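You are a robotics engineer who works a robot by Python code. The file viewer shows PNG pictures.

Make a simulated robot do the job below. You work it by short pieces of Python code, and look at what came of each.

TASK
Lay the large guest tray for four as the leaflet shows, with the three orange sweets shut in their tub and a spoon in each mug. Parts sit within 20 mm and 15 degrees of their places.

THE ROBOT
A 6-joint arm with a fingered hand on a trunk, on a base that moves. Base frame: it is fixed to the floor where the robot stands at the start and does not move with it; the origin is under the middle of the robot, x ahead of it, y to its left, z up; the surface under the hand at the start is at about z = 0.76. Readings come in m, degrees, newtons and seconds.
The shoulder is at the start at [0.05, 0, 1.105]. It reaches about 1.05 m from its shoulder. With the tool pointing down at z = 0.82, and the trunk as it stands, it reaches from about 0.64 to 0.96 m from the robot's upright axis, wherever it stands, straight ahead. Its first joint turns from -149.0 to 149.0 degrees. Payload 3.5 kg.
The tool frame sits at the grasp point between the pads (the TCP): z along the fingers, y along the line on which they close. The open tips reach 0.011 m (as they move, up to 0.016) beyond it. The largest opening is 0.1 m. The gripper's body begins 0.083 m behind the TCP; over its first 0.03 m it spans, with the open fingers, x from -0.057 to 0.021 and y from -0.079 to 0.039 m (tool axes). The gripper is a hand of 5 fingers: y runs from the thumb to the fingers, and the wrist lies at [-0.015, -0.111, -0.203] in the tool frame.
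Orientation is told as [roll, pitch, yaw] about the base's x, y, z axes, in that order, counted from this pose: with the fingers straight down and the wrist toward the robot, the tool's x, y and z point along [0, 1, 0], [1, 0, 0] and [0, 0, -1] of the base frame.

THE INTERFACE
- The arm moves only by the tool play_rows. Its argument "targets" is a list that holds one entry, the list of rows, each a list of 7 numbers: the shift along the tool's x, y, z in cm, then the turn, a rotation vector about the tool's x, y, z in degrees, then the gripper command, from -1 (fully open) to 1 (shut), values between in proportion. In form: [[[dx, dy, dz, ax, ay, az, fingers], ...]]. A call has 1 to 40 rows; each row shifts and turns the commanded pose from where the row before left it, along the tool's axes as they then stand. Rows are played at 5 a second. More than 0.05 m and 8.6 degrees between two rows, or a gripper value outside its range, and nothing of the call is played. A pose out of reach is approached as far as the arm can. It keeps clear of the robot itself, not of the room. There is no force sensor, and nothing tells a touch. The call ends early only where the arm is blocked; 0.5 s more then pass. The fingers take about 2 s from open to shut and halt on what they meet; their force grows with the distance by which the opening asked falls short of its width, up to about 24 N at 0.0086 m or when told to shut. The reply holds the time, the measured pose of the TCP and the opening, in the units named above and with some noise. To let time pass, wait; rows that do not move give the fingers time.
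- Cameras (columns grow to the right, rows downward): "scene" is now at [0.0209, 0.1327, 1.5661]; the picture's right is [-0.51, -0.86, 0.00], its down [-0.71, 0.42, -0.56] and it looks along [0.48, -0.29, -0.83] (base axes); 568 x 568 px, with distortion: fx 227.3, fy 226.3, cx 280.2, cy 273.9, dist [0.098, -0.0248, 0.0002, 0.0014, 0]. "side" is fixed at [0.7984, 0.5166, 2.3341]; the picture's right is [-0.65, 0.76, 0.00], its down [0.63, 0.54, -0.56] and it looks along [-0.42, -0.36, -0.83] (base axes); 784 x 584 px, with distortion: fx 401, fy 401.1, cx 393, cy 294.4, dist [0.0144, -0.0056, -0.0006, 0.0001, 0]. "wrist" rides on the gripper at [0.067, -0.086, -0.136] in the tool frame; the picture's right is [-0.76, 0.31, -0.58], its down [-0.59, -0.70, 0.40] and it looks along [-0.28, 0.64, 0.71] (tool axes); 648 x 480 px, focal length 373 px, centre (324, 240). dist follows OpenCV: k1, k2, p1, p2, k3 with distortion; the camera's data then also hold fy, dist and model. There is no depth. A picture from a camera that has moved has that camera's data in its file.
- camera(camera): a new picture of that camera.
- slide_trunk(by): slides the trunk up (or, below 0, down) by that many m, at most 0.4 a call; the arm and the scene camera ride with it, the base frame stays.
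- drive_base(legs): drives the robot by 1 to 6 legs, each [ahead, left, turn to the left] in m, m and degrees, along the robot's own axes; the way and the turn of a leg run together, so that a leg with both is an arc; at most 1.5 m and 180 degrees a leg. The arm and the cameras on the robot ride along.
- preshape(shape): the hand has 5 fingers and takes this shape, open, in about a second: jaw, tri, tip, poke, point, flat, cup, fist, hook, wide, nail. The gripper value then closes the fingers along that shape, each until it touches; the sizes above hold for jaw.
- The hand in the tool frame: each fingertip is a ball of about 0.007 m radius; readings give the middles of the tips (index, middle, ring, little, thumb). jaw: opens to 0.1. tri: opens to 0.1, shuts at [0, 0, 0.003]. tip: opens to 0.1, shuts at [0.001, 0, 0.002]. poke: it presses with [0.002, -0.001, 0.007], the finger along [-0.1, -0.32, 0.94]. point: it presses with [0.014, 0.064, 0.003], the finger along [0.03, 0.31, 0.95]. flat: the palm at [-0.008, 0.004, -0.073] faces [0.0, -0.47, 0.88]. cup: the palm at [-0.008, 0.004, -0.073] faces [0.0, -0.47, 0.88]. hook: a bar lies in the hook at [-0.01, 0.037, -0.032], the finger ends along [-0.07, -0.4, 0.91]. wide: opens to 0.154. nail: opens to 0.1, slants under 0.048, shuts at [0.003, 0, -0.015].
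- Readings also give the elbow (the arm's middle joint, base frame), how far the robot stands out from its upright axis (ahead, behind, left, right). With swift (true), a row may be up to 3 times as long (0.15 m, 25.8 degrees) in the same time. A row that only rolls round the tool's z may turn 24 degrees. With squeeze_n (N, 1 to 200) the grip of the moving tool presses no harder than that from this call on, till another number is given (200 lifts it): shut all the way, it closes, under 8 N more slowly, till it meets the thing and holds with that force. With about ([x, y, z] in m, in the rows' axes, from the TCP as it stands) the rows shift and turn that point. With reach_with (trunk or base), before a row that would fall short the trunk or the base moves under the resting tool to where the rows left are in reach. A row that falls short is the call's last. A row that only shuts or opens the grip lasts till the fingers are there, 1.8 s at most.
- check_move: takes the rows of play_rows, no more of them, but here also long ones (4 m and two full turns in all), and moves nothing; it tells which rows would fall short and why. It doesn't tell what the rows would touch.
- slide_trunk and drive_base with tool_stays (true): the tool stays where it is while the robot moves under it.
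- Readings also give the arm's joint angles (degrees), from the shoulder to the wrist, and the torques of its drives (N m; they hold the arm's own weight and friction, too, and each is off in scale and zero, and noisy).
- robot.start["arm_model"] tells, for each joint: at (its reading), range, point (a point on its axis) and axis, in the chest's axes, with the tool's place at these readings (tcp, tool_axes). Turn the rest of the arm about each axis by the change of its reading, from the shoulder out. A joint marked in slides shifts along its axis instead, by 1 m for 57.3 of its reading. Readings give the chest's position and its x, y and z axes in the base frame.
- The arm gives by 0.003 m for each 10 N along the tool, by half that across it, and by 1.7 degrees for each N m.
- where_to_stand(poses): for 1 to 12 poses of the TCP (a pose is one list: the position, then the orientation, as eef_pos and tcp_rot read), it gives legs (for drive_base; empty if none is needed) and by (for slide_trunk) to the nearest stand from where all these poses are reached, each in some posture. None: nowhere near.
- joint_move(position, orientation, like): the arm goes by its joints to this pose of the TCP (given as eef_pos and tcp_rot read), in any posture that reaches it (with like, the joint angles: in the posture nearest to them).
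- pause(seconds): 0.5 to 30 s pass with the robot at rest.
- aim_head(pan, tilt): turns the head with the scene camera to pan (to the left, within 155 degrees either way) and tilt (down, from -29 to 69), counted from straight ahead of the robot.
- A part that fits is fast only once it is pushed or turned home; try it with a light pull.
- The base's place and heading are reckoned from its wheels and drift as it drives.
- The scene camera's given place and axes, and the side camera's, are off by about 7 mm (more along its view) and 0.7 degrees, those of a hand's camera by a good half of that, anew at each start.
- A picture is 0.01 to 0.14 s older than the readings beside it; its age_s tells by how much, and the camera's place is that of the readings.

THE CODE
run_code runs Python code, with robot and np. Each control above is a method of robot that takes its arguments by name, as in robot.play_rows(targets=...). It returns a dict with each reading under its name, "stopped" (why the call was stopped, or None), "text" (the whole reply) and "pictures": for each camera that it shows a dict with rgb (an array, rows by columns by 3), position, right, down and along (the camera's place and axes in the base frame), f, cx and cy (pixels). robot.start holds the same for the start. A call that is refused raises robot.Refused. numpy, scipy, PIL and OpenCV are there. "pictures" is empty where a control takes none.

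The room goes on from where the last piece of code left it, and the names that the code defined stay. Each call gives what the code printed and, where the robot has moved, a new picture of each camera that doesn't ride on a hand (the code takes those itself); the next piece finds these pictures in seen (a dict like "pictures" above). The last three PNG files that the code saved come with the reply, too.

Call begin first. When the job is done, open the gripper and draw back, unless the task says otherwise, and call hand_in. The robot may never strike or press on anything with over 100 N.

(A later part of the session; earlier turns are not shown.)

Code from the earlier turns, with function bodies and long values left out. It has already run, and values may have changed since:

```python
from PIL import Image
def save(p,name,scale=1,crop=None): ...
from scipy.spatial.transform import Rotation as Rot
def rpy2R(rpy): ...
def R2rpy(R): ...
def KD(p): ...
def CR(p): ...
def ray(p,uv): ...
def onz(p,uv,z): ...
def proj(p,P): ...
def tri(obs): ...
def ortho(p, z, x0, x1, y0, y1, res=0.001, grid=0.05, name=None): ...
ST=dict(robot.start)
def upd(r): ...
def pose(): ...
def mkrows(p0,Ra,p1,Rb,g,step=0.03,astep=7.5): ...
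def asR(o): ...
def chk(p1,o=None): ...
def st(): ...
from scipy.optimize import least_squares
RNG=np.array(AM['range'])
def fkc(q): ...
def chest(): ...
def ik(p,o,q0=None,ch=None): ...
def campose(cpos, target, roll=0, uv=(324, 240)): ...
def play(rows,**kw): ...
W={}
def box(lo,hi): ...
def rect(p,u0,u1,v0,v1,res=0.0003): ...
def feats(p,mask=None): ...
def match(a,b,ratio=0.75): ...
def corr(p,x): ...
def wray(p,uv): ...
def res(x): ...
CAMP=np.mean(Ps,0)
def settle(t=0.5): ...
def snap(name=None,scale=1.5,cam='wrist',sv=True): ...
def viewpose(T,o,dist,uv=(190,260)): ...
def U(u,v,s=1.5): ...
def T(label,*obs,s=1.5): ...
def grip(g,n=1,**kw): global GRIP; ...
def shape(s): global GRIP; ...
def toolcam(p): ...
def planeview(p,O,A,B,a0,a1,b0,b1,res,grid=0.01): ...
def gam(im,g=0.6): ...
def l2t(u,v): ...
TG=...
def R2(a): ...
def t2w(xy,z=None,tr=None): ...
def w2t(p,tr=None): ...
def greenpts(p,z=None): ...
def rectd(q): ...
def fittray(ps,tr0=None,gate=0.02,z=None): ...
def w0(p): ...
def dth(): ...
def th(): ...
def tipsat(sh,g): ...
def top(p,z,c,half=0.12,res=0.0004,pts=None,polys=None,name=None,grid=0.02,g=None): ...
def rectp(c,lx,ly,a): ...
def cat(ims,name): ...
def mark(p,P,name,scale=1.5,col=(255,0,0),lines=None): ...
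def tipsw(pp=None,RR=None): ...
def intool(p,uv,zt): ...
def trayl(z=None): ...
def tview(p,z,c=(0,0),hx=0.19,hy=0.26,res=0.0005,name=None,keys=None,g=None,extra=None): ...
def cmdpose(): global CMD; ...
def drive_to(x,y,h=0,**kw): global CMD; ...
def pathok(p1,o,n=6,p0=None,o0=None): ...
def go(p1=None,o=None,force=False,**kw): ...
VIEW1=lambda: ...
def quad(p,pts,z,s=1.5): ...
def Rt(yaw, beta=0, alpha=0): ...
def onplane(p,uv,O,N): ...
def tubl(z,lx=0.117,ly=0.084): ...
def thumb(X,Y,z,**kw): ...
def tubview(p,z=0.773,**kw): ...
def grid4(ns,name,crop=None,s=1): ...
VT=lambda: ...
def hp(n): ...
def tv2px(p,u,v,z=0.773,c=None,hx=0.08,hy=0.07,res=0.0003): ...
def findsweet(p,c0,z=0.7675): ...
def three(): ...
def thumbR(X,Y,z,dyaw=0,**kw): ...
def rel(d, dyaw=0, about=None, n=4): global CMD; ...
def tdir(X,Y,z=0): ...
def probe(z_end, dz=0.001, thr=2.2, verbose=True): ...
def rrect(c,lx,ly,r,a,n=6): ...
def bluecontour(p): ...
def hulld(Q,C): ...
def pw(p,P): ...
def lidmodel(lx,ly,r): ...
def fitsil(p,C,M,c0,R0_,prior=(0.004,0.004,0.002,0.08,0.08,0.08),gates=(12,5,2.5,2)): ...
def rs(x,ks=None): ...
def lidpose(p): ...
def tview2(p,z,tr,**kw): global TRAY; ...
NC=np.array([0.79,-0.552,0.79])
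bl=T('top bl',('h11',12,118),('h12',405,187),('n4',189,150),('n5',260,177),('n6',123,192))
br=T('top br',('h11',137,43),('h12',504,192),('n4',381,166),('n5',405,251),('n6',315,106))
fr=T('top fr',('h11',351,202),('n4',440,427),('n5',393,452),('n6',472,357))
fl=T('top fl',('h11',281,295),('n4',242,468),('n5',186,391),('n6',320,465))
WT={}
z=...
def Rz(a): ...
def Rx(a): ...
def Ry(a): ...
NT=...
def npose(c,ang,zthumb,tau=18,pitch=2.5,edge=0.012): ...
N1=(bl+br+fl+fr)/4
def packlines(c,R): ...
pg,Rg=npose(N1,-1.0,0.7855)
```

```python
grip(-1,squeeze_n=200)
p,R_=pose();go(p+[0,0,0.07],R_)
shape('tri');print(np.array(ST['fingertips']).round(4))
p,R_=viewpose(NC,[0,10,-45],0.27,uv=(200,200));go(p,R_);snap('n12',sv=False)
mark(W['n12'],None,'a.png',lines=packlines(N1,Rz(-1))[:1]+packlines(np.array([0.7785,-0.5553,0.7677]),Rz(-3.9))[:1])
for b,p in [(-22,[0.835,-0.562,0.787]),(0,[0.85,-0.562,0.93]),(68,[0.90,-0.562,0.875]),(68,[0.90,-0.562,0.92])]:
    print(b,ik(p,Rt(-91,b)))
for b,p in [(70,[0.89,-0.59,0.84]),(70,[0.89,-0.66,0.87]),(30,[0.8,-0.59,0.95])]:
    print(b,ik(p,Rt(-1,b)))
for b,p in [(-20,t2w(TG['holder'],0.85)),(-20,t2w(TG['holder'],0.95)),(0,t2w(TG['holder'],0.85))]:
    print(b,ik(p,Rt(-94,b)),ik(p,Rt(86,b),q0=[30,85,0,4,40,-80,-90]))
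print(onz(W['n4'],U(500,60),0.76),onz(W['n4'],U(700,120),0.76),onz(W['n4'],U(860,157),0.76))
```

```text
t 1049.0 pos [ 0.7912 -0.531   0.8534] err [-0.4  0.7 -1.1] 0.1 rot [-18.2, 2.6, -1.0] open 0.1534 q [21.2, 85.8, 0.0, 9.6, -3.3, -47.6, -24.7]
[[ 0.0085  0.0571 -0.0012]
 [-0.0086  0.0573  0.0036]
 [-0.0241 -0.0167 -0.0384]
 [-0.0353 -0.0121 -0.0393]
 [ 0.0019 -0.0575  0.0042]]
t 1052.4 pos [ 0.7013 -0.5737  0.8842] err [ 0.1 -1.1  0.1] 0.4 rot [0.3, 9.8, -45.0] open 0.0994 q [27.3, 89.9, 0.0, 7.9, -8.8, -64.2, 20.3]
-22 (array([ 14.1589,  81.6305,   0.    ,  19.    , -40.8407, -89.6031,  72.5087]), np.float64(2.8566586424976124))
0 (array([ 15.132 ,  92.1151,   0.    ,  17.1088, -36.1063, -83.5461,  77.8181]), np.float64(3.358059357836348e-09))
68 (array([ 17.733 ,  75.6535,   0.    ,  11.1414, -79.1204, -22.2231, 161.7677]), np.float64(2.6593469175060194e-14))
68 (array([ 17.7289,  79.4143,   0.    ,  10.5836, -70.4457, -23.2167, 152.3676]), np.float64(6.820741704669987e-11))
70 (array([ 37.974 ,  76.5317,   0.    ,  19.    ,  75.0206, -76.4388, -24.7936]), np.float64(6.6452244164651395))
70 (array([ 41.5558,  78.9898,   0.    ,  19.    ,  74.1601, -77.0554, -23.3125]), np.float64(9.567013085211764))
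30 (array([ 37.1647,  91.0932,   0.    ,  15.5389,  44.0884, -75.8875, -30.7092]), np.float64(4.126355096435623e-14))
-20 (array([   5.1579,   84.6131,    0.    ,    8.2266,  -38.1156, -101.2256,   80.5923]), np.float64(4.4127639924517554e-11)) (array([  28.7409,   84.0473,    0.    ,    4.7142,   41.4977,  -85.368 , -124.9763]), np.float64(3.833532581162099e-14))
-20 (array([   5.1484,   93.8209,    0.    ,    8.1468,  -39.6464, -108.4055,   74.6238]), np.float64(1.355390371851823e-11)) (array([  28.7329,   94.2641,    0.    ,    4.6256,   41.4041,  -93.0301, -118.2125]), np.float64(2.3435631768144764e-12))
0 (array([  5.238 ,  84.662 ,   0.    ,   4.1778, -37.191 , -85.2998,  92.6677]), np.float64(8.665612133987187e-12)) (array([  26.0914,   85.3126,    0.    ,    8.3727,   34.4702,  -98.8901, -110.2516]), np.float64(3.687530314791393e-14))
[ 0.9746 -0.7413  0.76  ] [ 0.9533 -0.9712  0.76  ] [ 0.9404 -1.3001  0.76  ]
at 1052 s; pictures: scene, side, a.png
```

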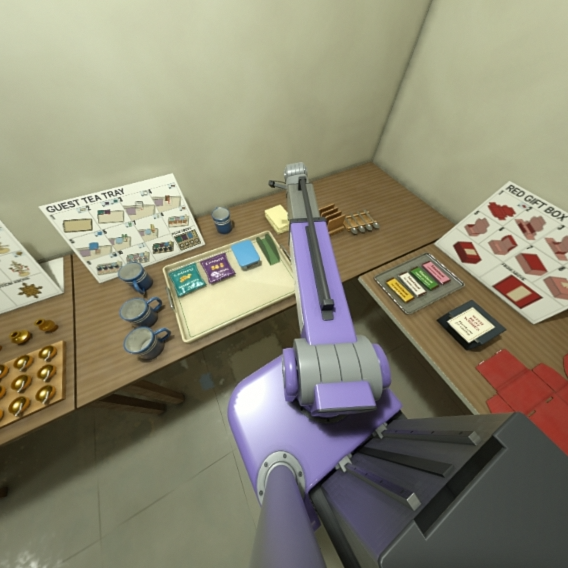

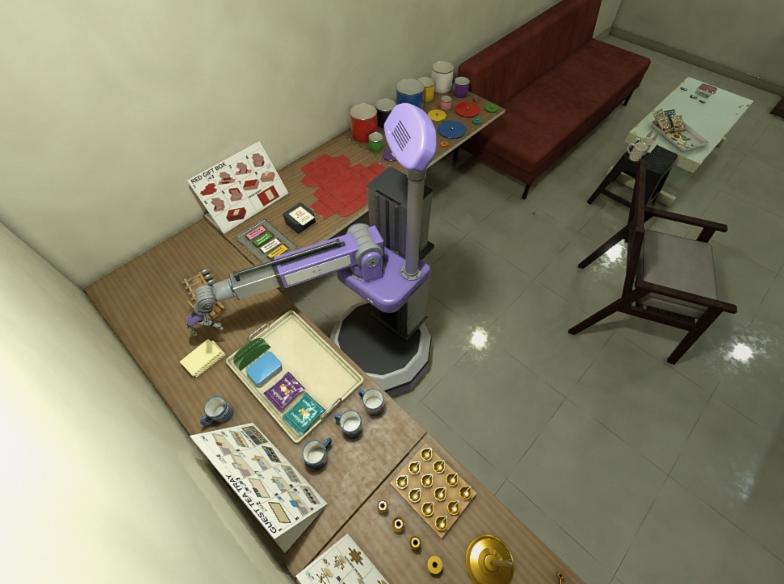

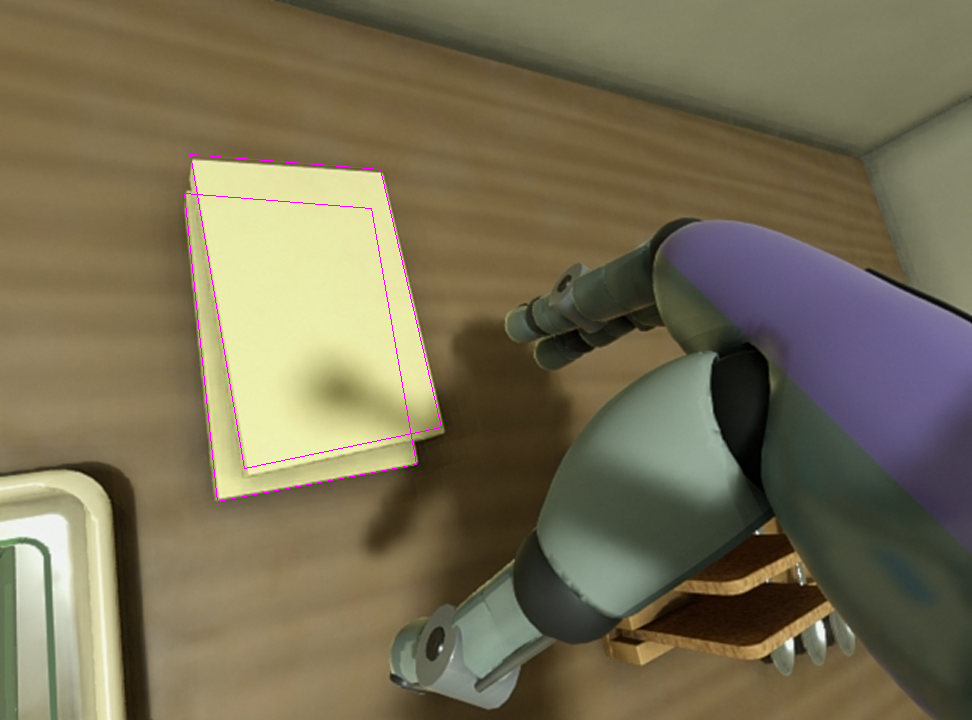

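```python
C=np.array([onz(W['n12'],U(*uv),0.791) for uv in [(193,160),(383,173),(444,432),(248,474)]]);print(C)
N1=C.mean(0);N1[2]=0.7832;A1=np.degrees(np.arctan2(*(C[0]-C[3]+C[1]-C[2])[[1,0]]));print(N1,A1)
def chain(L,q=None):
    q=np.array(ST['joint angles'] if q is None else q,float);pa,Ra=None,None
    for p,R_ in L:
        p=np.array(p,float);R_=asR(R_);worst=0
        if pa is None: q,e=ik(p,R_,q);worst=e
        else:
            rv=Rot.from_matrix(Ra.T@R_).as_rotvec()
            for s in np.linspace(0,1,9)[1:]:
                q,e=ik(pa+(p-pa)*s,Ra@Rot.from_rotvec(rv*s).as_matrix(),q);worst=max(worst,e)
        pa,Ra=p,R_
        print(p.round(3),q.round(0),round(worst,2),'wrist',(p+R_@[-0.015,-0.111,-0.203]).round(3),'cam',(p+R_@CAMP).round(3))
    return q
S=np.array([0.86,-0.66,0])
q=chain([([0.795,-0.562,0.85],Rt(-91,-18)),([0.795,-0.562,0.785],Rt(-91,-18)),([0.795,-0.562,0.90],Rt(-91,-18)),([0.83,-0.62,0.92],Rt(-85,30)),(S+[0,0,0.90],Rt(-85,72)),(S+[0,0,0.835],Rt(-85,72)),(S+[-0.05,0,0.85],Rt(-85,72))])
q=chain([([0.78,-0.55,0.95],Rt(-45,0)),([0.84,-0.56,0.92],Rt(5,-75)),(S+[-0.01,0.035,0.84],Rt(5,-75)),(S+[-0.01,0.035,0.95],Rt(5,-75)),([0.75,-0.5,0.98],Rt(-45,0)),(t2w(TG['holder'],0.95),Rt(-94,15)),(t2w(TG['holder'],0.85),Rt(-94,15))])
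for g in [-1,-0.8,-0.6]: print(tipsat('tri',g).round(4).tolist())
```

```text
[[ 0.8581 -0.519   0.791 ]
 [ 0.8571 -0.609   0.791 ]
 [ 0.7173 -0.6066  0.791 ]
 [ 0.7187 -0.5168  0.791 ]]
[ 0.7878 -0.5628  0.7832] -0.9578834887938603
[ 0.795 -0.562  0.85 ] [ 15.  86.   0.  18. -40. -93.  71.] 0.0 wrist [ 0.845 -0.452  1.048] cam [ 0.905 -0.473  0.958]
[ 0.795 -0.562  0.785] [ 15.  81.   0.  18. -40. -89.  74.] 0.0 wrist [ 0.845 -0.452  0.983] cam [ 0.905 -0.473  0.893]
[ 0.795 -0.562  0.9  ] [ 15.  90.   0.  18. -40. -95.  69.] 0.0 wrist [ 0.845 -0.452  1.098] cam [ 0.905 -0.473  1.008]
[ 0.83 -0.62  0.92] [ 24.  89.   0.  11. -27. -49.  83.] 0.0 wrist [ 0.706 -0.519  1.088] cam [ 0.814 -0.53   1.073]
[ 0.86 -0.66  0.9 ] [ 29.  77.   0.  11. -80.  -5. 160.] 0.0 wrist [ 0.653 -0.567  0.948] cam [ 0.744 -0.578  1.008]
[ 0.86  -0.66   0.835] [ 29.  73.   0.  12. -92.  -5. 172.] 1.61 wrist [ 0.653 -0.567  0.883] cam [ 0.744 -0.578  0.943]
[ 0.81 -0.66  0.85] [ 31.  73.   0.   9. -93.  -2. 172.] 1.61 wrist [ 0.603 -0.567  0.898] cam [ 0.694 -0.578  0.958]
[ 0.78 -0.55  0.95] [ 21.  94.   0.  10. -17. -61.  28.] 0.0 wrist [ 0.691 -0.482  1.153] cam [ 0.764 -0.436  1.087]
[ 0.84 -0.56  0.92] [ 12.  80.   0.  10. -84. -35.  10.] 0.0 wrist [ 0.713 -0.378  0.987] cam [ 0.736 -0.419  0.888]
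[ 0.85  -0.625  0.84 ] [ 17.  73.   0.  12. -95. -30.  22.] 0.0 wrist [ 0.723 -0.443  0.907] cam [ 0.746 -0.484  0.808]
[ 0.85  -0.625  0.95 ] [ 17.  83.   0.  11. -79. -30.   4.] 0.0 wrist [ 0.723 -0.443  1.017] cam [ 0.746 -0.484  0.918]
[ 0.75 -0.5   0.98] [ 18.  97.   0.   7. -18. -65.  31.] 0.0 wrist [ 0.661 -0.432  1.183] cam [ 0.734 -0.386  1.117]
[ 0.64  -0.411  0.95 ] [  5.  94.   0.   1. -37. -81.  96.] 0.0 wrist [ 0.581 -0.296  1.142] cam [ 0.678 -0.323  1.1  ]
[ 0.64  -0.411  0.85 ] [  5.  83.   0.   1. -39. -72. 103.] 0.0 wrist [ 0.581 -0.296  1.042] cam [ 0.678 -0.323  1.   ]
[[0.0091, 0.0564, -0.0002], [-0.0084, 0.0573, 0.0036], [-0.0236, -0.0174, -0.0407], [-0.0341, -0.0161, -0.045], [0.0003, -0.0576, 0.0023]]
[[0.0093, 0.0512, 0.0013], [-0.0087, 0.0523, 0.0043], [-0.0236, -0.0174, -0.0407], [-0.0335, -0.0156, -0.0472], [-0.0001, -0.0522, 0.0029]]
[[0.0093, 0.0468, 0.0025], [-0.0086, 0.0476, 0.0043], [-0.0236, -0.0174, -0.0407], [-0.0333, -0.0155, -0.0477], [-0.0004, -0.0474, 0.0028]]
at 1052 s; pictures: none, as the robot has not moved
```

```python
for S_ in [(0.90,-0.65),(0.90,-0.68),(0.90,-0.72)]:
  for yaw in [-110,-100,-90,-80,-70]:
    for b in [70,62]:
        p=np.r_[S_,0.838];R_=Rt(yaw,b);q,e=ik(p,R_,[25,75,0,12,-70,-20,150])
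        q2,e2=ik(p+np.r_[R2(np.radians(yaw+90))@[-0.01,0.035],0],Rt(yaw+90,-75),[17,73,0,12,-95,-30,22])
        print(S_,yaw,b,q.round(0),round(e,2),(p+R_@[-0.015,-0.111,-0.203]).round(3),'|',q2.round(0),round(e2,2))
```

```text
(0.9, -0.65) -110 70 [ 19.  74.   0.  15. -83. -39. 172.] 0.64 [ 0.754 -0.479  0.893] | [ 11.  76.   0.  19. -84. -60.  19.] 0.45
(0.9, -0.65) -110 62 [ 19.  76.   0.  15. -73. -40. 159.] 0.0 [ 0.763 -0.482  0.92 ] | [ 11.  76.   0.  19. -84. -60.  19.] 0.45
(0.9, -0.65) -100 70 [ 22.  73.   0.  14. -87. -26. 172.] 0.35 [ 0.726 -0.507  0.893] | [ 12.  75.   0.  17. -87. -49.  19.] 0.0
(0.9, -0.65) -100 62 [ 22.  75.   0.  14. -71. -29. 153.] 0.0 [ 0.736 -0.508  0.92 ] | [ 12.  75.   0.  17. -87. -49.  19.] 0.0
(0.9, -0.65) -90 70 [ 25.  73.   0.  13. -90. -14. 172.] 0.29 [ 0.704 -0.539  0.893] | [ 14.  74.   0.  15. -91. -37.  19.] 0.0
(0.9, -0.65) -90 62 [ 25.  75.   0.  13. -63. -17. 140.] 0.0 [ 0.714 -0.539  0.92 ] | [ 14.  74.   0.  15. -91. -37.  19.] 0.0
(0.9, -0.65) -80 70 [ 28.  73.   0.  13. -94.  -1. 172.] 0.48 [ 0.688 -0.575  0.893] | [ 17.  74.   0.  13. -97. -25.  22.] 0.0
(0.9, -0.65) -80 62 [ 28.  75.   0.  13. -22.  -8.  95.] 0.0 [ 0.697 -0.573  0.92 ] | [ 17.  74.   0.  13. -97. -25.  22.] 0.0
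(0.9, -0.65) -70 70 [ 32.  73.   0.  14. -87.  12. 161.] 0.0 [ 0.678 -0.613  0.893] | [  20.   73.    0.   12. -110.  -13.   33.] 0.0
(0.9, -0.65) -70 62 [  31.   74.    0.   14. -103.   11.  172.] 1.98 [ 0.687 -0.609  0.92 ] | [  20.   73.    0.   12. -110.  -13.   33.] 0.0
(0.9, -0.68) -110 70 [ 21.  74.   0.  15. -84. -36. 172.] 0.46 [ 0.754 -0.509  0.893] | [ 13.  76.   0.  19. -85. -57.  19.] 0.92
(0.9, -0.68) -110 62 [ 21.  76.   0.  15. -72. -38. 158.] 0.0 [ 0.763 -0.512  0.92 ] | [ 13.  76.   0.  19. -85. -57.  19.] 0.92
(0.9, -0.68) -100 70 [ 24.  73.   0.  14. -87. -24. 172.] 0.21 [ 0.726 -0.537  0.893] | [ 14.  75.   0.  17. -87. -47.  18.] 0.0
(0.9, -0.68) -100 62 [ 24.  75.   0.  15. -70. -27. 151.] 0.0 [ 0.736 -0.538  0.92 ] | [ 14.  75.   0.  17. -87. -47.  18.] 0.0
(0.9, -0.68) -90 70 [ 27.  73.   0.  14. -91. -11. 172.] 0.19 [ 0.704 -0.569  0.893] | [ 16.  75.   0.  15. -91. -35.  19.] 0.0
(0.9, -0.68) -90 62 [ 27.  75.   0.  14. -59. -15. 136.] 0.0 [ 0.714 -0.569  0.92 ] | [ 16.  75.   0.  15. -91. -35.  19.] 0.0
(0.9, -0.68) -80 70 [ 31.  73.   0.  14. -54.   2. 131.] 0.0 [ 0.688 -0.605  0.893] | [ 19.  74.   0.  14. -97. -23.  22.] 0.0
(0.9, -0.68) -80 62 [30. 75.  0. 14. -6. -7. 79.] 0.0 [ 0.697 -0.603  0.92 ] | [ 19.  74.   0.  14. -97. -23.  22.] 0.0
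(0.9, -0.68) -70 70 [ 34.  73.   0.  15. -89.  14. 163.] 0.0 [ 0.678 -0.643  0.893] | [  23.   74.    0.   13. -114.  -11.   36.] 0.0
(0.9, -0.68) -70 62 [  33.   74.    0.   15. -104.   13.  172.] 1.93 [ 0.687 -0.639  0.92 ] | [  23.   74.    0.   13. -114.  -11.   36.] 0.0
(0.9, -0.72) -110 70 [ 24.  74.   0.  16. -85. -34. 172.] 0.22 [ 0.754 -0.549  0.893] | [ 16.  76.   0.  19. -85. -53.  18.] 1.69
(0.9, -0.72) -110 62 [ 24.  76.   0.  16. -72. -36. 156.] 0.0 [ 0.763 -0.552  0.92 ] | [ 16.  76.   0.  19. -85. -53.  18.] 1.69
(0.9, -0.72) -100 70 [ 27.  74.   0.  15. -88. -21. 172.] 0.02 [ 0.726 -0.577  0.893] | [ 17.  75.   0.  18. -88. -44.  18.] 0.0
(0.9, -0.72) -100 62 [ 27.  76.   0.  16. -68. -24. 148.] 0.0 [ 0.736 -0.578  0.92 ] | [ 17.  75.   0.  18. -88. -44.  18.] 0.0
(0.9, -0.72) -90 70 [ 30.  74.   0.  15. -92.  -9. 172.] 0.06 [ 0.704 -0.609  0.893] | [ 19.  75.   0.  16. -92. -32.  19.] 0.0
(0.9, -0.72) -90 62 [ 30.  76.   0.  15. -52. -13. 128.] 0.0 [ 0.714 -0.609  0.92 ] | [ 19.  75.   0.  16. -92. -32.  19.] 0.0
(0.9, -0.72) -80 70 [ 33.  74.   0.  15. -83.   4. 160.] 0.0 [ 0.688 -0.645  0.893] | [ 22.  74.   0.  15. -99. -20.  23.] 0.0
(0.9, -0.72) -80 62 [33. 76.  0. 15. 13. -8. 59.] 0.0 [ 0.697 -0.643  0.92 ] | [ 22.  74.   0.  15. -99. -20.  23.] 0.0
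(0.9, -0.72) -70 70 [ 36.  74.   0.  16. -92.  16. 164.] 0.0 [ 0.678 -0.683  0.893] | [  26.   74.    0.   14. -122.   -8.   42.] 0.0
(0.9, -0.72) -70 62 [  36.   75.    0.   16. -105.   15.  172.] 1.86 [ 0.687 -0.679  0.92 ] | [  26.   74.    0.   14. -122.   -8.   42.] 0.0
at 1052 s; pictures: none, as the robot has not moved
```

```python
TT=np.array([[0.0093,0.0512,0.0013],[-0.0087,0.0523,0.0043],[0,-0.0526,0.0029]])
def spose(c,ang,zthumb,tau=24,roll=0,along=0.0):
    R=Rz(ang)@Rx(roll)@Rt(-90,-tau);t=TT@R.T;tl=t@Rz(ang)
    off=np.array([along-tl[2,0],-(tl[2,1]+(tl[0,1]+tl[1,1])/2)/2,0])
    p=np.r_[c[:2],0]+Rz(ang)@off;p[2]=zthumb-t[2,2];return p,R
pg,Rg=spose(N1,A1,0.785,roll=1.2);print(pg,(pg+TT@Rg.T).round(4))
chain([(pg+[0,0,0.06],Rg),(pg,Rg),(pg+[0,0,0.1],Rg)])
go(pg+[0,0,0.07],Rg);go(pg+[0,0,0.025],Rg);snap('n13',sv=False)
mark(W['n13'],tipsw(),'a.png',lines=packlines(N1,Rz(A1)));print(tipsw().round(4))
```

```text
[ 0.789  -0.5633  0.7865] [[ 0.7961 -0.6146  0.7805]
 [ 0.7784 -0.6155  0.7851]
 [ 0.7887 -0.5107  0.785 ]]
[ 0.789 -0.563  0.847] [ 15.  85.   0.  19. -41. -97.  67.] 0.0 wrist [ 0.86  -0.458  1.04 ] cam [ 0.909 -0.476  0.945]
[ 0.789 -0.563  0.787] [ 15.  81.   0.  19. -40. -93.  70.] 0.0 wrist [ 0.86  -0.458  0.98 ] cam [ 0.909 -0.476  0.885]
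[ 0.789 -0.563  0.887] [ 15.  88.   0.  18. -41. -99.  65.] 0.0 wrist [ 0.86  -0.458  1.08 ] cam [ 0.909 -0.476  0.985]
t 1054.7 pos [ 0.7901 -0.5642  0.8566] err [ 1.1 -0.9  0.1] 0.2 rot [-24.0, 1.2, -90.8] open 0.0994 q [15.3, 86.2, 0.0, 18.5, -40.7, -97.1, 66.5]
t 1056.1 pos [ 0.7904 -0.564   0.8083] err [ 1.4 -0.7 -3.2] 0.2 rot [-24.0, 1.2, -90.8] open 0.0994 q [15.4, 82.8, 0.0, 18.8, -40.4, -94.5, 68.6]
[[ 0.7964 -0.619   0.8037]
 [ 0.7797 -0.621   0.8078]
 [ 0.7853 -0.5493  0.8561]
 [ 0.7794 -0.5492  0.8663]
 [ 0.7891 -0.5059  0.8067]]
at 1056 s; pictures: scene, side, a.png
```

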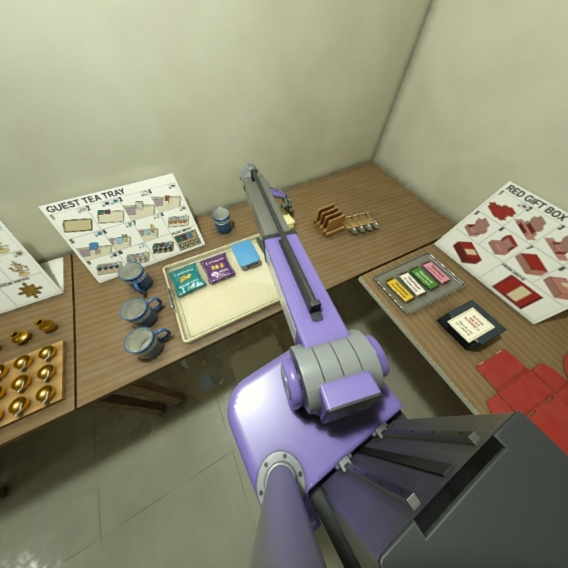

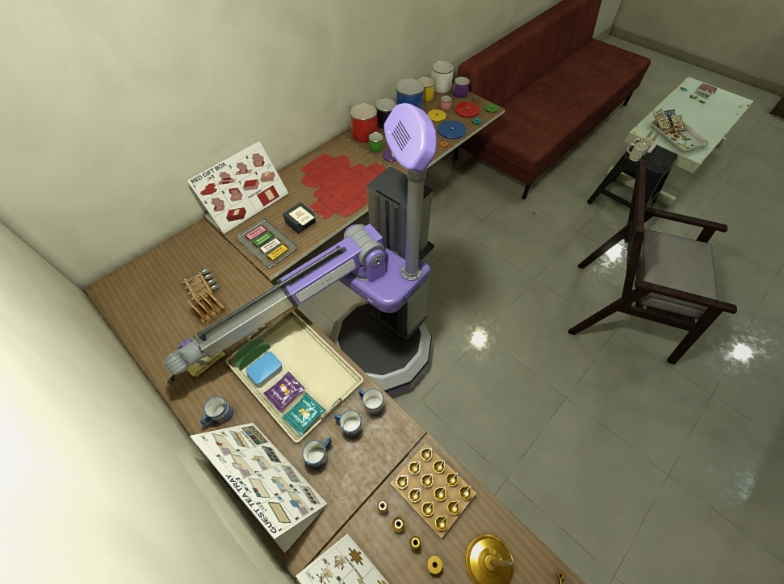

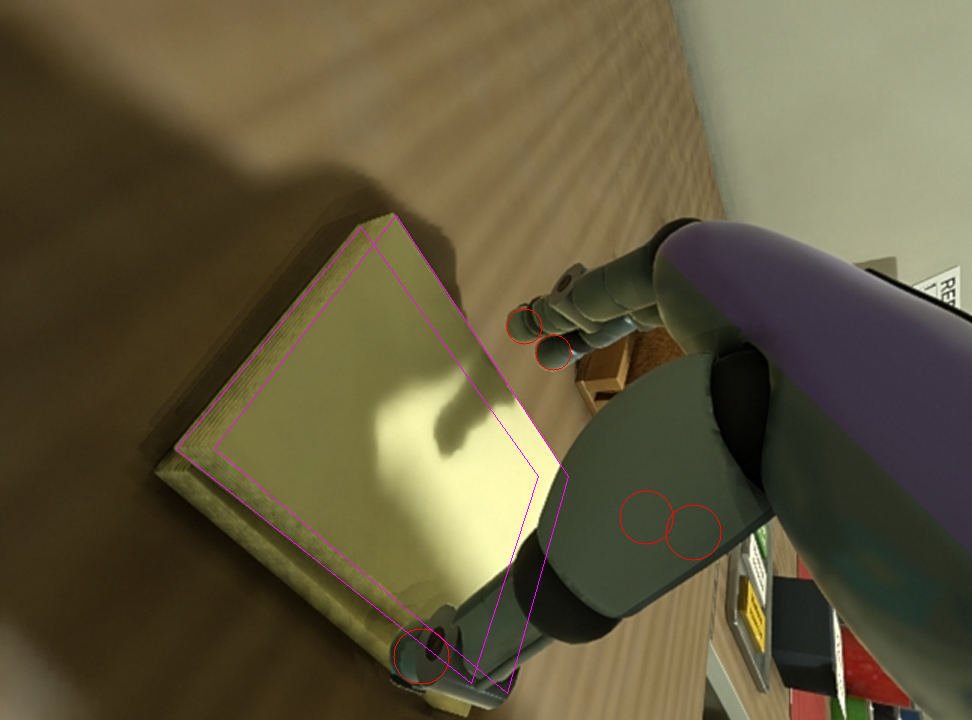

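```python
go(pg+[0,0,0.008],Rg,step=0.006);go(pg,Rg,step=0.004);print(tipsw().round(4))
grip(-0.6,n=3,squeeze_n=8);st();print(tipsw().round(4))
snap('n14',sv=False);PG,RG_=pose()
rel([0,0,0.012],n=4);st();snap('n15',sv=False)
HP=(RG_.T@(N1-PG),RG_.T@Rz(A1))
def inhand(p):
    s=p['st'];R_=rpy2R(s['tcp_rot']);return np.array(s['eef_pos'])+R_@HP[0],R_@HP[1]
mark(W['n14'],None,'a.png',lines=packlines(*inhand(W['n14'])))
mark(W['n15'],None,'b.png',lines=packlines(*inhand(W['n15'])))
```

```text
t 1057.5 pos [ 0.7885 -0.5623  0.7941] err [-0.5  1.  -0.4] 0.2 rot [-24.0, 1.2, -90.8] open 0.0994 q [15.3, 81.8, 0.0, 18.8, -40.4, -93.7, 69.4]
t 1058.8 pos [ 0.7889 -0.5625  0.787 ] err [-0.1  0.8  0.5] 0.1 rot [-24.1, 1.2, -90.9] open 0.0994 q [15.3, 81.2, 0.0, 18.9, -40.4, -93.3, 69.7]
[[ 0.7948 -0.6175  0.7824]
 [ 0.7781 -0.6194  0.7865]
 [ 0.7839 -0.5478  0.8348]
 [ 0.778  -0.5476  0.845 ]
 [ 0.7877 -0.5044  0.7854]]
t 1060.7 pos [0.7889, -0.5624, 0.7871] rot [-24.0, 1.3, -90.9] open 0.0914 q [15.3, 81.3, 0.0, 18.9, -40.3, -93.3, 69.7] base [0.0332, -0.2531, 0.6] trunk [-0.6, 0.11]
[[ 0.7957 -0.6155  0.7817]
 [ 0.7779 -0.6121  0.7866]
 [ 0.7892 -0.5438  0.8446]
 [ 0.7859 -0.5474  0.8561]
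 [ 0.7893 -0.511   0.7849]]
t 1062.3 pos [0.7884, -0.564, 0.7981] rot [-24.1, 1.2, -90.9] open 0.0914 q [15.3, 82.0, 0.0, 18.8, -40.4, -93.9, 69.2] base [0.0332, -0.2531, 0.6] trunk [-0.6, 0.11]
at 1062 s; pictures: scene, side, a.png, b.png
```

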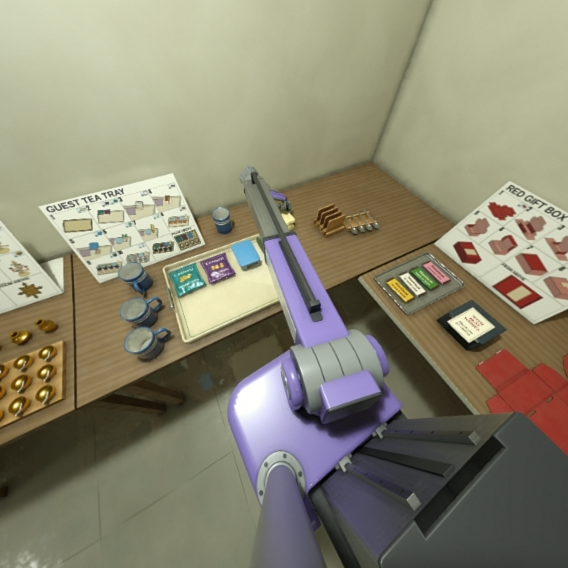

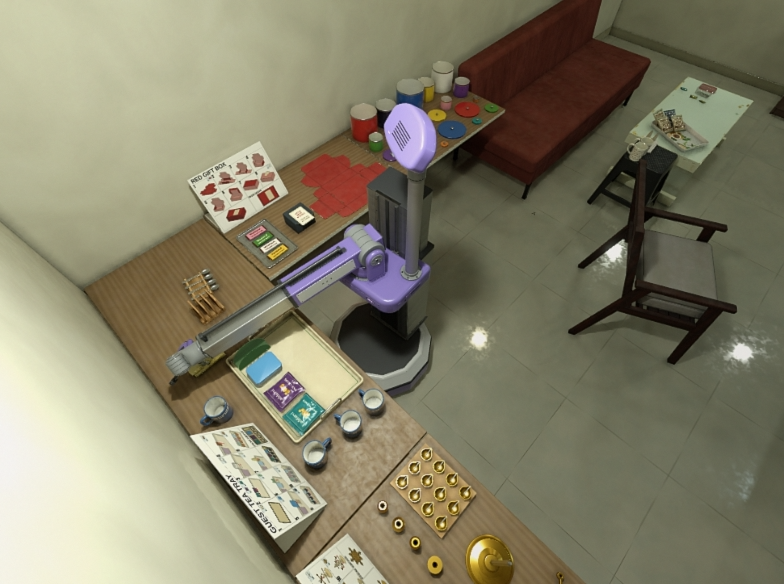

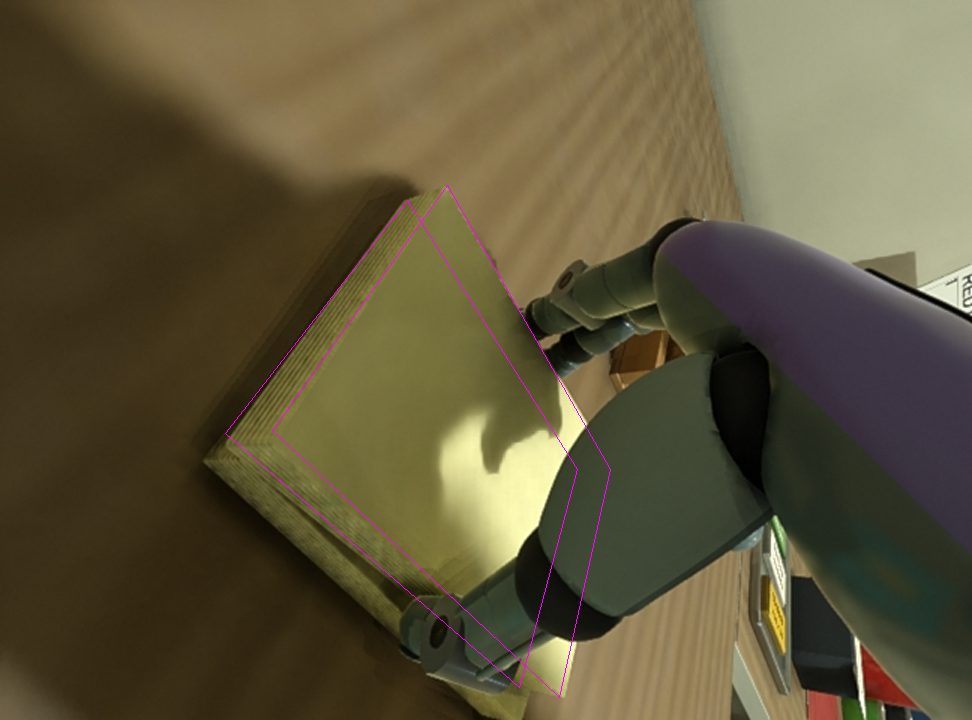

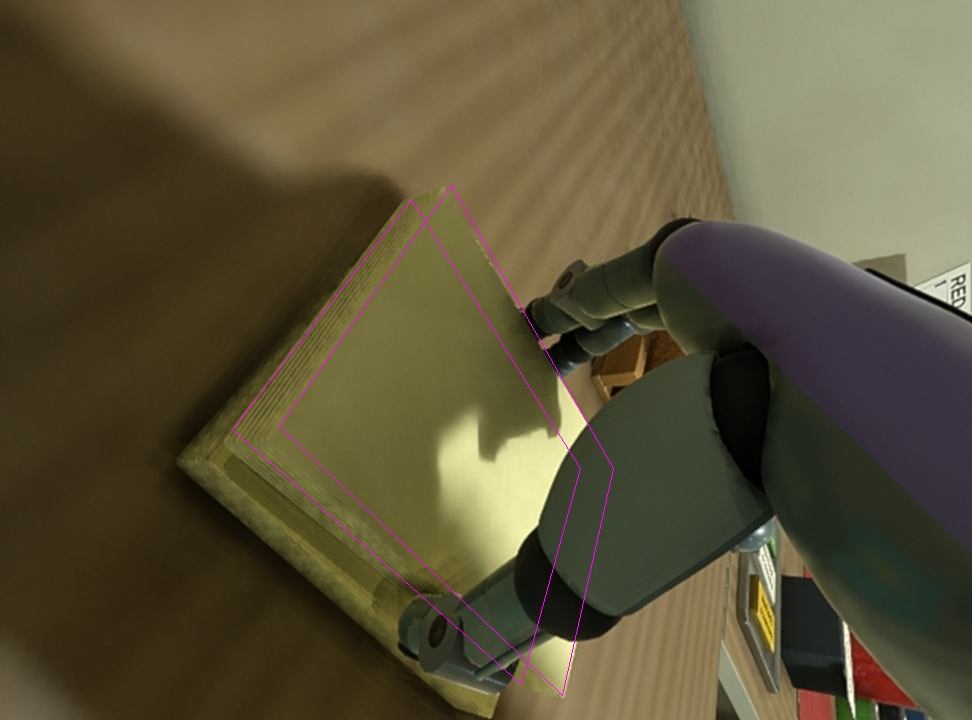

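```python
def handfor(c,R):
    Rh=R@HP[1].T;return np.array(c)-Rh@HP[0],Rh
AZ=-6;S1=np.array([0.87,-0.69,0.76+0.0697])
way=[handfor([0.785,-0.563,0.87],Rz(A1)),handfor([0.81,-0.62,0.90],Rz(AZ)@Ry(-45)),handfor([0.85,-0.68,0.89],Rz(AZ)@Ry(-90)),handfor(S1+[0,0,0.015],Rz(AZ)@Ry(-90))]
chain([pose()]+way+[handfor(S1,Rz(AZ)@Ry(-90))])
for p,R_ in way: go(p,R_,step=0.015,astep=4)
snap('n16',sv=False);mark(W['n16'],None,'a.png',lines=packlines(*inhand(W['n16'])))
```

```text
[ 0.788 -0.564  0.798] [ 15.  82.   0.  19. -40. -94.  69.] 0.0 wrist [ 0.859 -0.458  0.992] cam [ 0.909 -0.477  0.896]
[ 0.786 -0.563  0.874] [ 15.  87.   0.  18. -41. -98.  66.] 0.0 wrist [ 0.857 -0.457  1.068] cam [ 0.906 -0.475  0.972]
[ 0.808 -0.619  0.904] [ 22.  89.   0.  12. -33. -63.  90.] 0.0 wrist [ 0.731 -0.504  1.089] cam [ 0.832 -0.532  1.057]
[ 0.846 -0.679  0.891] [ 28.  77.   0.  11. -67. -18. 146.] 0.0 wrist [ 0.664 -0.553  0.96 ] cam [ 0.757 -0.58   1.01 ]
[ 0.866 -0.689  0.846] [ 28.  74.   0.  13. -77. -17. 157.] 0.0 wrist [ 0.684 -0.563  0.915] cam [ 0.777 -0.59   0.965]
[ 0.866 -0.689  0.831] [ 28.  73.   0.  13. -81. -16. 161.] 0.0 wrist [ 0.684 -0.563  0.9  ] cam [ 0.777 -0.59   0.95 ]
t 1064.4 pos [ 0.7856 -0.5631  0.873 ] err [-0.5 -0.5 -0.9] 0.2 rot [-24.0, 1.3, -90.7] open 0.0896 q [15.3, 87.4, 0.0, 18.2, -40.8, -98.0, 65.6]
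t 1067.7 pos [ 0.8067 -0.6193  0.9047] err [-1.4  0.   1.2] 0.3 rot [21.2, 1.0, -95.3] open 0.0896 q [21.7, 88.8, 0.0, 12.2, -33.1, -63.0, 90.0]
t 1071.0 pos [ 0.8464 -0.6797  0.8917] err [ 0.2 -0.6  0.6] 0.4 rot [65.8, 0.1, -95.0] open 0.0902 q [27.8, 77.6, 0.0, 10.8, -66.1, -17.9, 145.7]
t 1072.9 pos [ 0.8653 -0.6903  0.8444] err [-0.9 -1.2 -1.4] 0.4 rot [65.8, 0.1, -95.0] open 0.0902 q [27.8, 74.3, 0.0, 12.6, -76.0, -16.8, 156.0]
at 1073 s; pictures: scene, side, a.png
```

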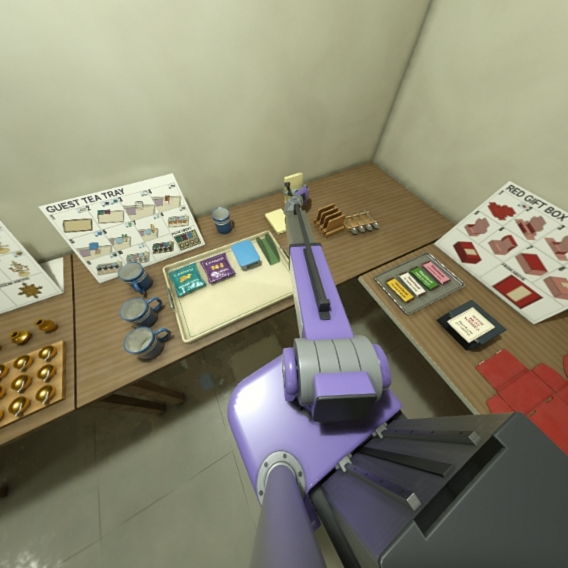

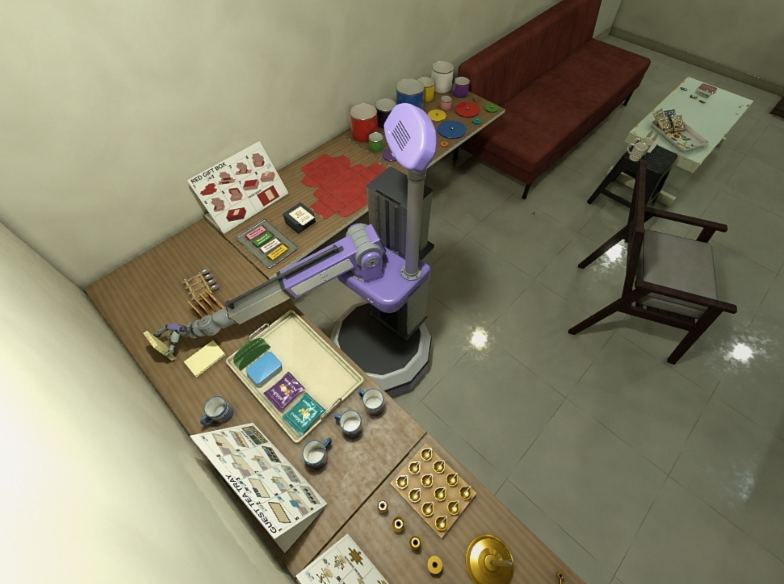

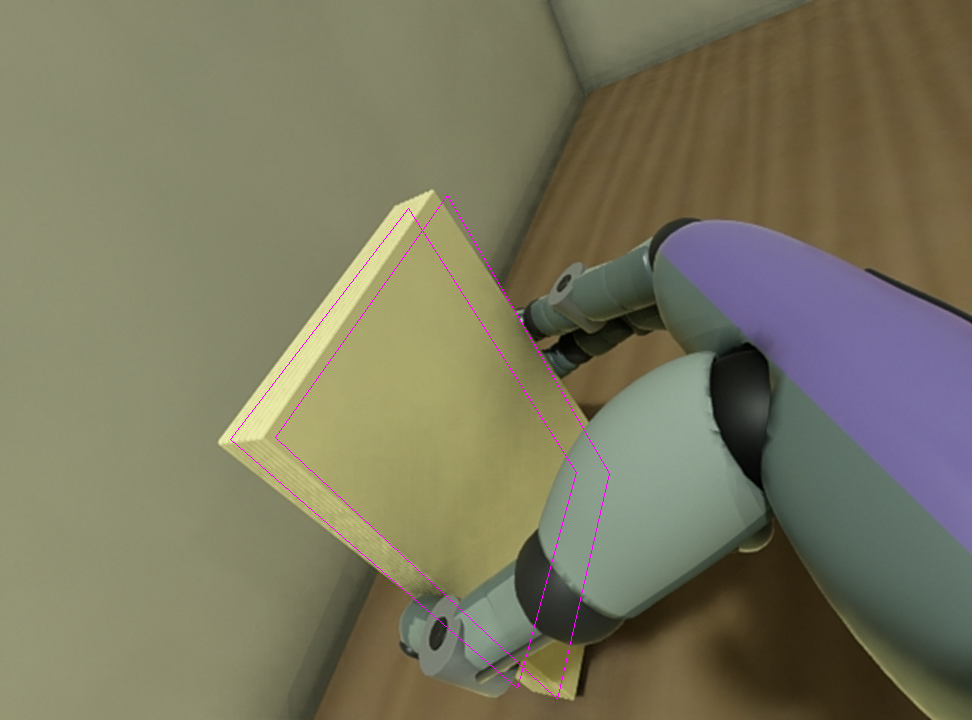

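```python
def fitbox(p,obs,c0,R0,half,w=(0.3,0.3)):
    # obs: list of (sign triple,(u,v)) in 1.5x pixels
    P=np.array([np.array(s)*half for s,_ in obs]);uv=np.array([U(*x) for _,x in obs])
    def f(x):
        R=Rot.from_rotvec(x[3:]).as_matrix()@R0
        return np.r_[(proj(p,c0+x[:3]+P@R.T).reshape(-1,2)-uv).ravel(),x[:3]*1000*w[0],np.degrees(x[3:])*w[1]]
    s=least_squares(f,np.zeros(6));x=s.x
    print('shift mm',(x[:3]*1000).round(1),'turn',np.degrees(x[3:]).round(1),'res',s.fun[:2*len(obs)].round(1))
    return c0+x[:3],Rot.from_rotvec(x[3:]).as_matrix()@R0
NH=np.array([0.0697,0.0448,0.00775])
c0,R0=inhand(W['n16'])
c1,R1=fitbox(W['n16'],[((1,-1,1),(433,190)),((1,-1,-1),(395,204)),((1,1,1),(265,438)),((1,1,-1),(219,443)),((-1,1,1),(574,699))],c0,R0,NH)
print(c1,R1.round(3))
im=mark(W['n16'],None,None,lines=packlines(c1,R1));im0=mark(W['n16'],None,None)
Image.fromarray(np.hstack([im0[160:720,190:640],im[160:720,190:640]])).resize((1440,896),Image.BICUBIC).save('a.png')
```

```text
shift mm [-2.4  1.2  2.7] turn [-0.7  2.6  1.7] res [ 0.2 -0.9 -0.1  0.9 -0.3 -0.3  0.5  0.4 -0.3 -0.1]
[ 0.8667 -0.69    0.846 ] [[ 0.048  0.081 -0.996]
 [ 0.01   0.997  0.081]
 [ 0.999 -0.014  0.047]]
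at 1073 s; pictures: a.png
```

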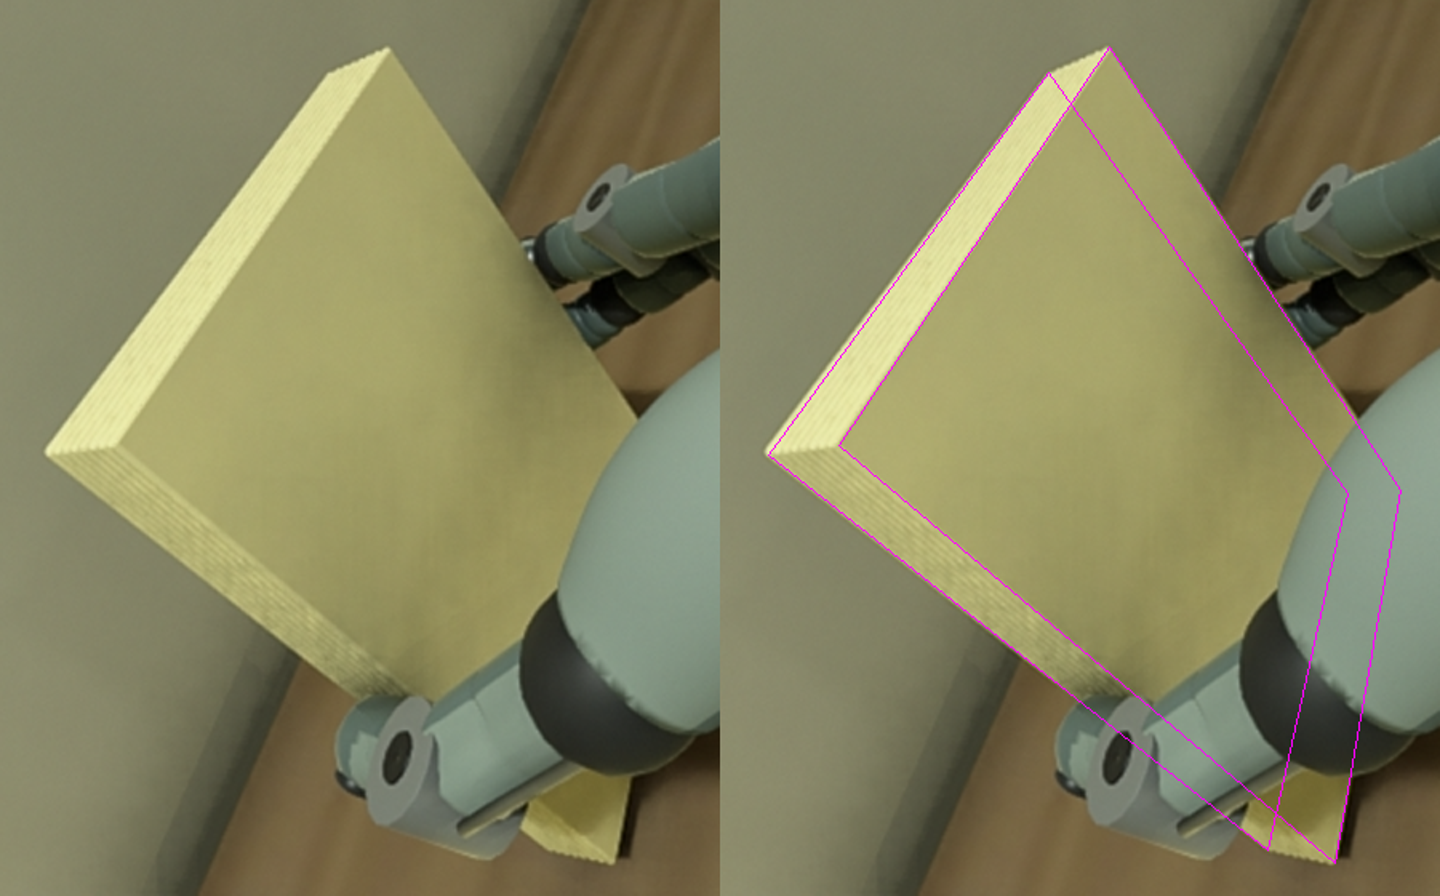

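```python
def setHP(p,c,R):
    global HP
    s=p['st'];R_=rpy2R(s['tcp_rot']);HP=(R_.T@(c-np.array(s['eef_pos'])),R_.T@R)
setHP(W['n16'],c1,R1)
RS=Rz(AZ)@Ry(-90)
go(*handfor(S1+[0,0,0.005],RS),step=0.005)
snap('n17',sv=False);mark(W['n17'],None,'a.png',lines=packlines(*inhand(W['n17'])))
z0=cmdpose()[0][2];print(z0,ST['joint torques'])
z=probe(z0-0.009,0.001,thr=1.8);print(z0-z)
snap('n18',sv=False);mark(W['n18'],None,'b.png',lines=packlines(*inhand(W['n18'])));print(inhand(W['n18']))
```

```text
Traceback (most recent call last):
  File "code113", line 6, in <module>
    go(*handfor(S1+[0,0,0.005],RS),step=0.005)
    ~~^^^^^^^^^^^^^^^^^^^^^^^^^^^^^^^^^^^^^^^^
  File "code31", line 7, in go
    if max(e)>0.12 and not force: raise RuntimeError('path not reachable %s %s'%(e,q))
                                  ^^^^^^^^^^^^^^^^^^^^^^^^^^^^^^^^^^^^^^^^^^^^^^^^^^^^
RuntimeError: path not reachable [18.45] [ 43.  66.   0.  19. -56.  96. 107.]
at 1073 s; pictures: none, as the robot has not moved
```

```python
import types
used=set()
def names(co):
    s=set(co.co_names)
    for k in co.co_consts:
        if isinstance(k,types.CodeType): s|=names(k)
    return s
G_=globals()
for k,v in list(G_.items()):
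    if isinstance(v,types.FunctionType) and v.__globals__ is G_: used|=names(v.__code__)
print(sorted(k for k in used if k in G_ and not isinstance(G_[k],(types.FunctionType,types.ModuleType))))
```

```text
['AM', 'AT', 'AX', 'CAL', 'CAMP', 'CAMR', 'CMD', 'ConvexHull', 'Cs', 'FT', 'GRIP', 'HP', 'HX', 'HY', 'Hl', 'LC', 'LM', 'LN', 'LU', 'LV', 'NT', 'PT', 'R0', 'RNG', 'Rot', 'Rq', 'ST', 'SZ', 'TA', 'TG', 'TRAY', 'TRAY0', 'TT', 'TUB', 'W', 'ZT', 'pairs', 'ps', 'robot', 'sift', 'x']
at 1073 s; pictures: none, as the robot has not moved
```

```python
R0=np.array([[0,1,0],[1,0,0],[0,0,-1.]]).T
print([k for k,v in G_.items() if isinstance(v,types.FunctionType) and v.__globals__ is G_ and names(v.__code__)&{'TT','NT'}])
setHP(W['n16'],c1,R1);print(HP)
RS=Rz(AZ)@Ry(-90)
p,R_=handfor(S1+[0,0,0.005],RS);print(p,R2rpy(R_),pose()[0],R2rpy(pose()[1]))
assert np.linalg.norm(p-pose()[0])<0.02 and Rot.from_matrix(R_.T@pose()[1]).magnitude()<0.1
go(p,R_,step=0.005)
snap('n17',sv=False);mark(W['n17'],None,'a.png',lines=packlines(*inhand(W['n17'])))
z0=cmdpose()[0][2];print(z0,ST['joint torques'])
z=probe(z0-0.009,0.001,thr=1.8);print(z0-z)
snap('n18',sv=False);mark(W['n18'],None,'b.png',lines=packlines(*inhand(W['n18'])));print(inhand(W['n18']))
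```

```text
['npose', 'spose']
(array([ 0.002 , -0.0004,  0.0006]), array([[ 0.9304, -0.0167, -0.3662],
       [-0.0157, -0.9999,  0.0056],
       [-0.3662,  0.0005, -0.9305]]))
[ 0.8687 -0.6903  0.833 ] [ 68.5136   0.8998 -96.3232] [ 0.8653 -0.6903  0.8444] [ 65.8   0.1 -95. ]
t 1074.3 pos [ 0.8682 -0.6909  0.8341] err [-0.5 -0.6  1.1] 0.3 rot [68.7, 0.8, -96.1] open 0.0902 q [27.5, 72.8, 0.0, 13.0, -86.9, -17.1, 169.7]
0.8333267337387071 [-0.43, 18.49, -0.21, -11.57, -0.48, -0.16, -0.12]
0.8323 0.8328 18.27 | 0.8313 0.8307 18.48 | 0.8303 0.8305 17.77 | 0.8293 0.8287 17.96 | 0.8283 0.8287 16.57 | 0.8273 0.8285 16.1 | 
0.006000000000000005
(array([ 0.8705, -0.6897,  0.8302]), array([[-0.0027,  0.1024, -0.9947],
       [ 0.0056,  0.9947,  0.1024],
       [ 1.    , -0.0053, -0.0032]]))
at 1080 s; pictures: scene, side, a.png, b.png
```

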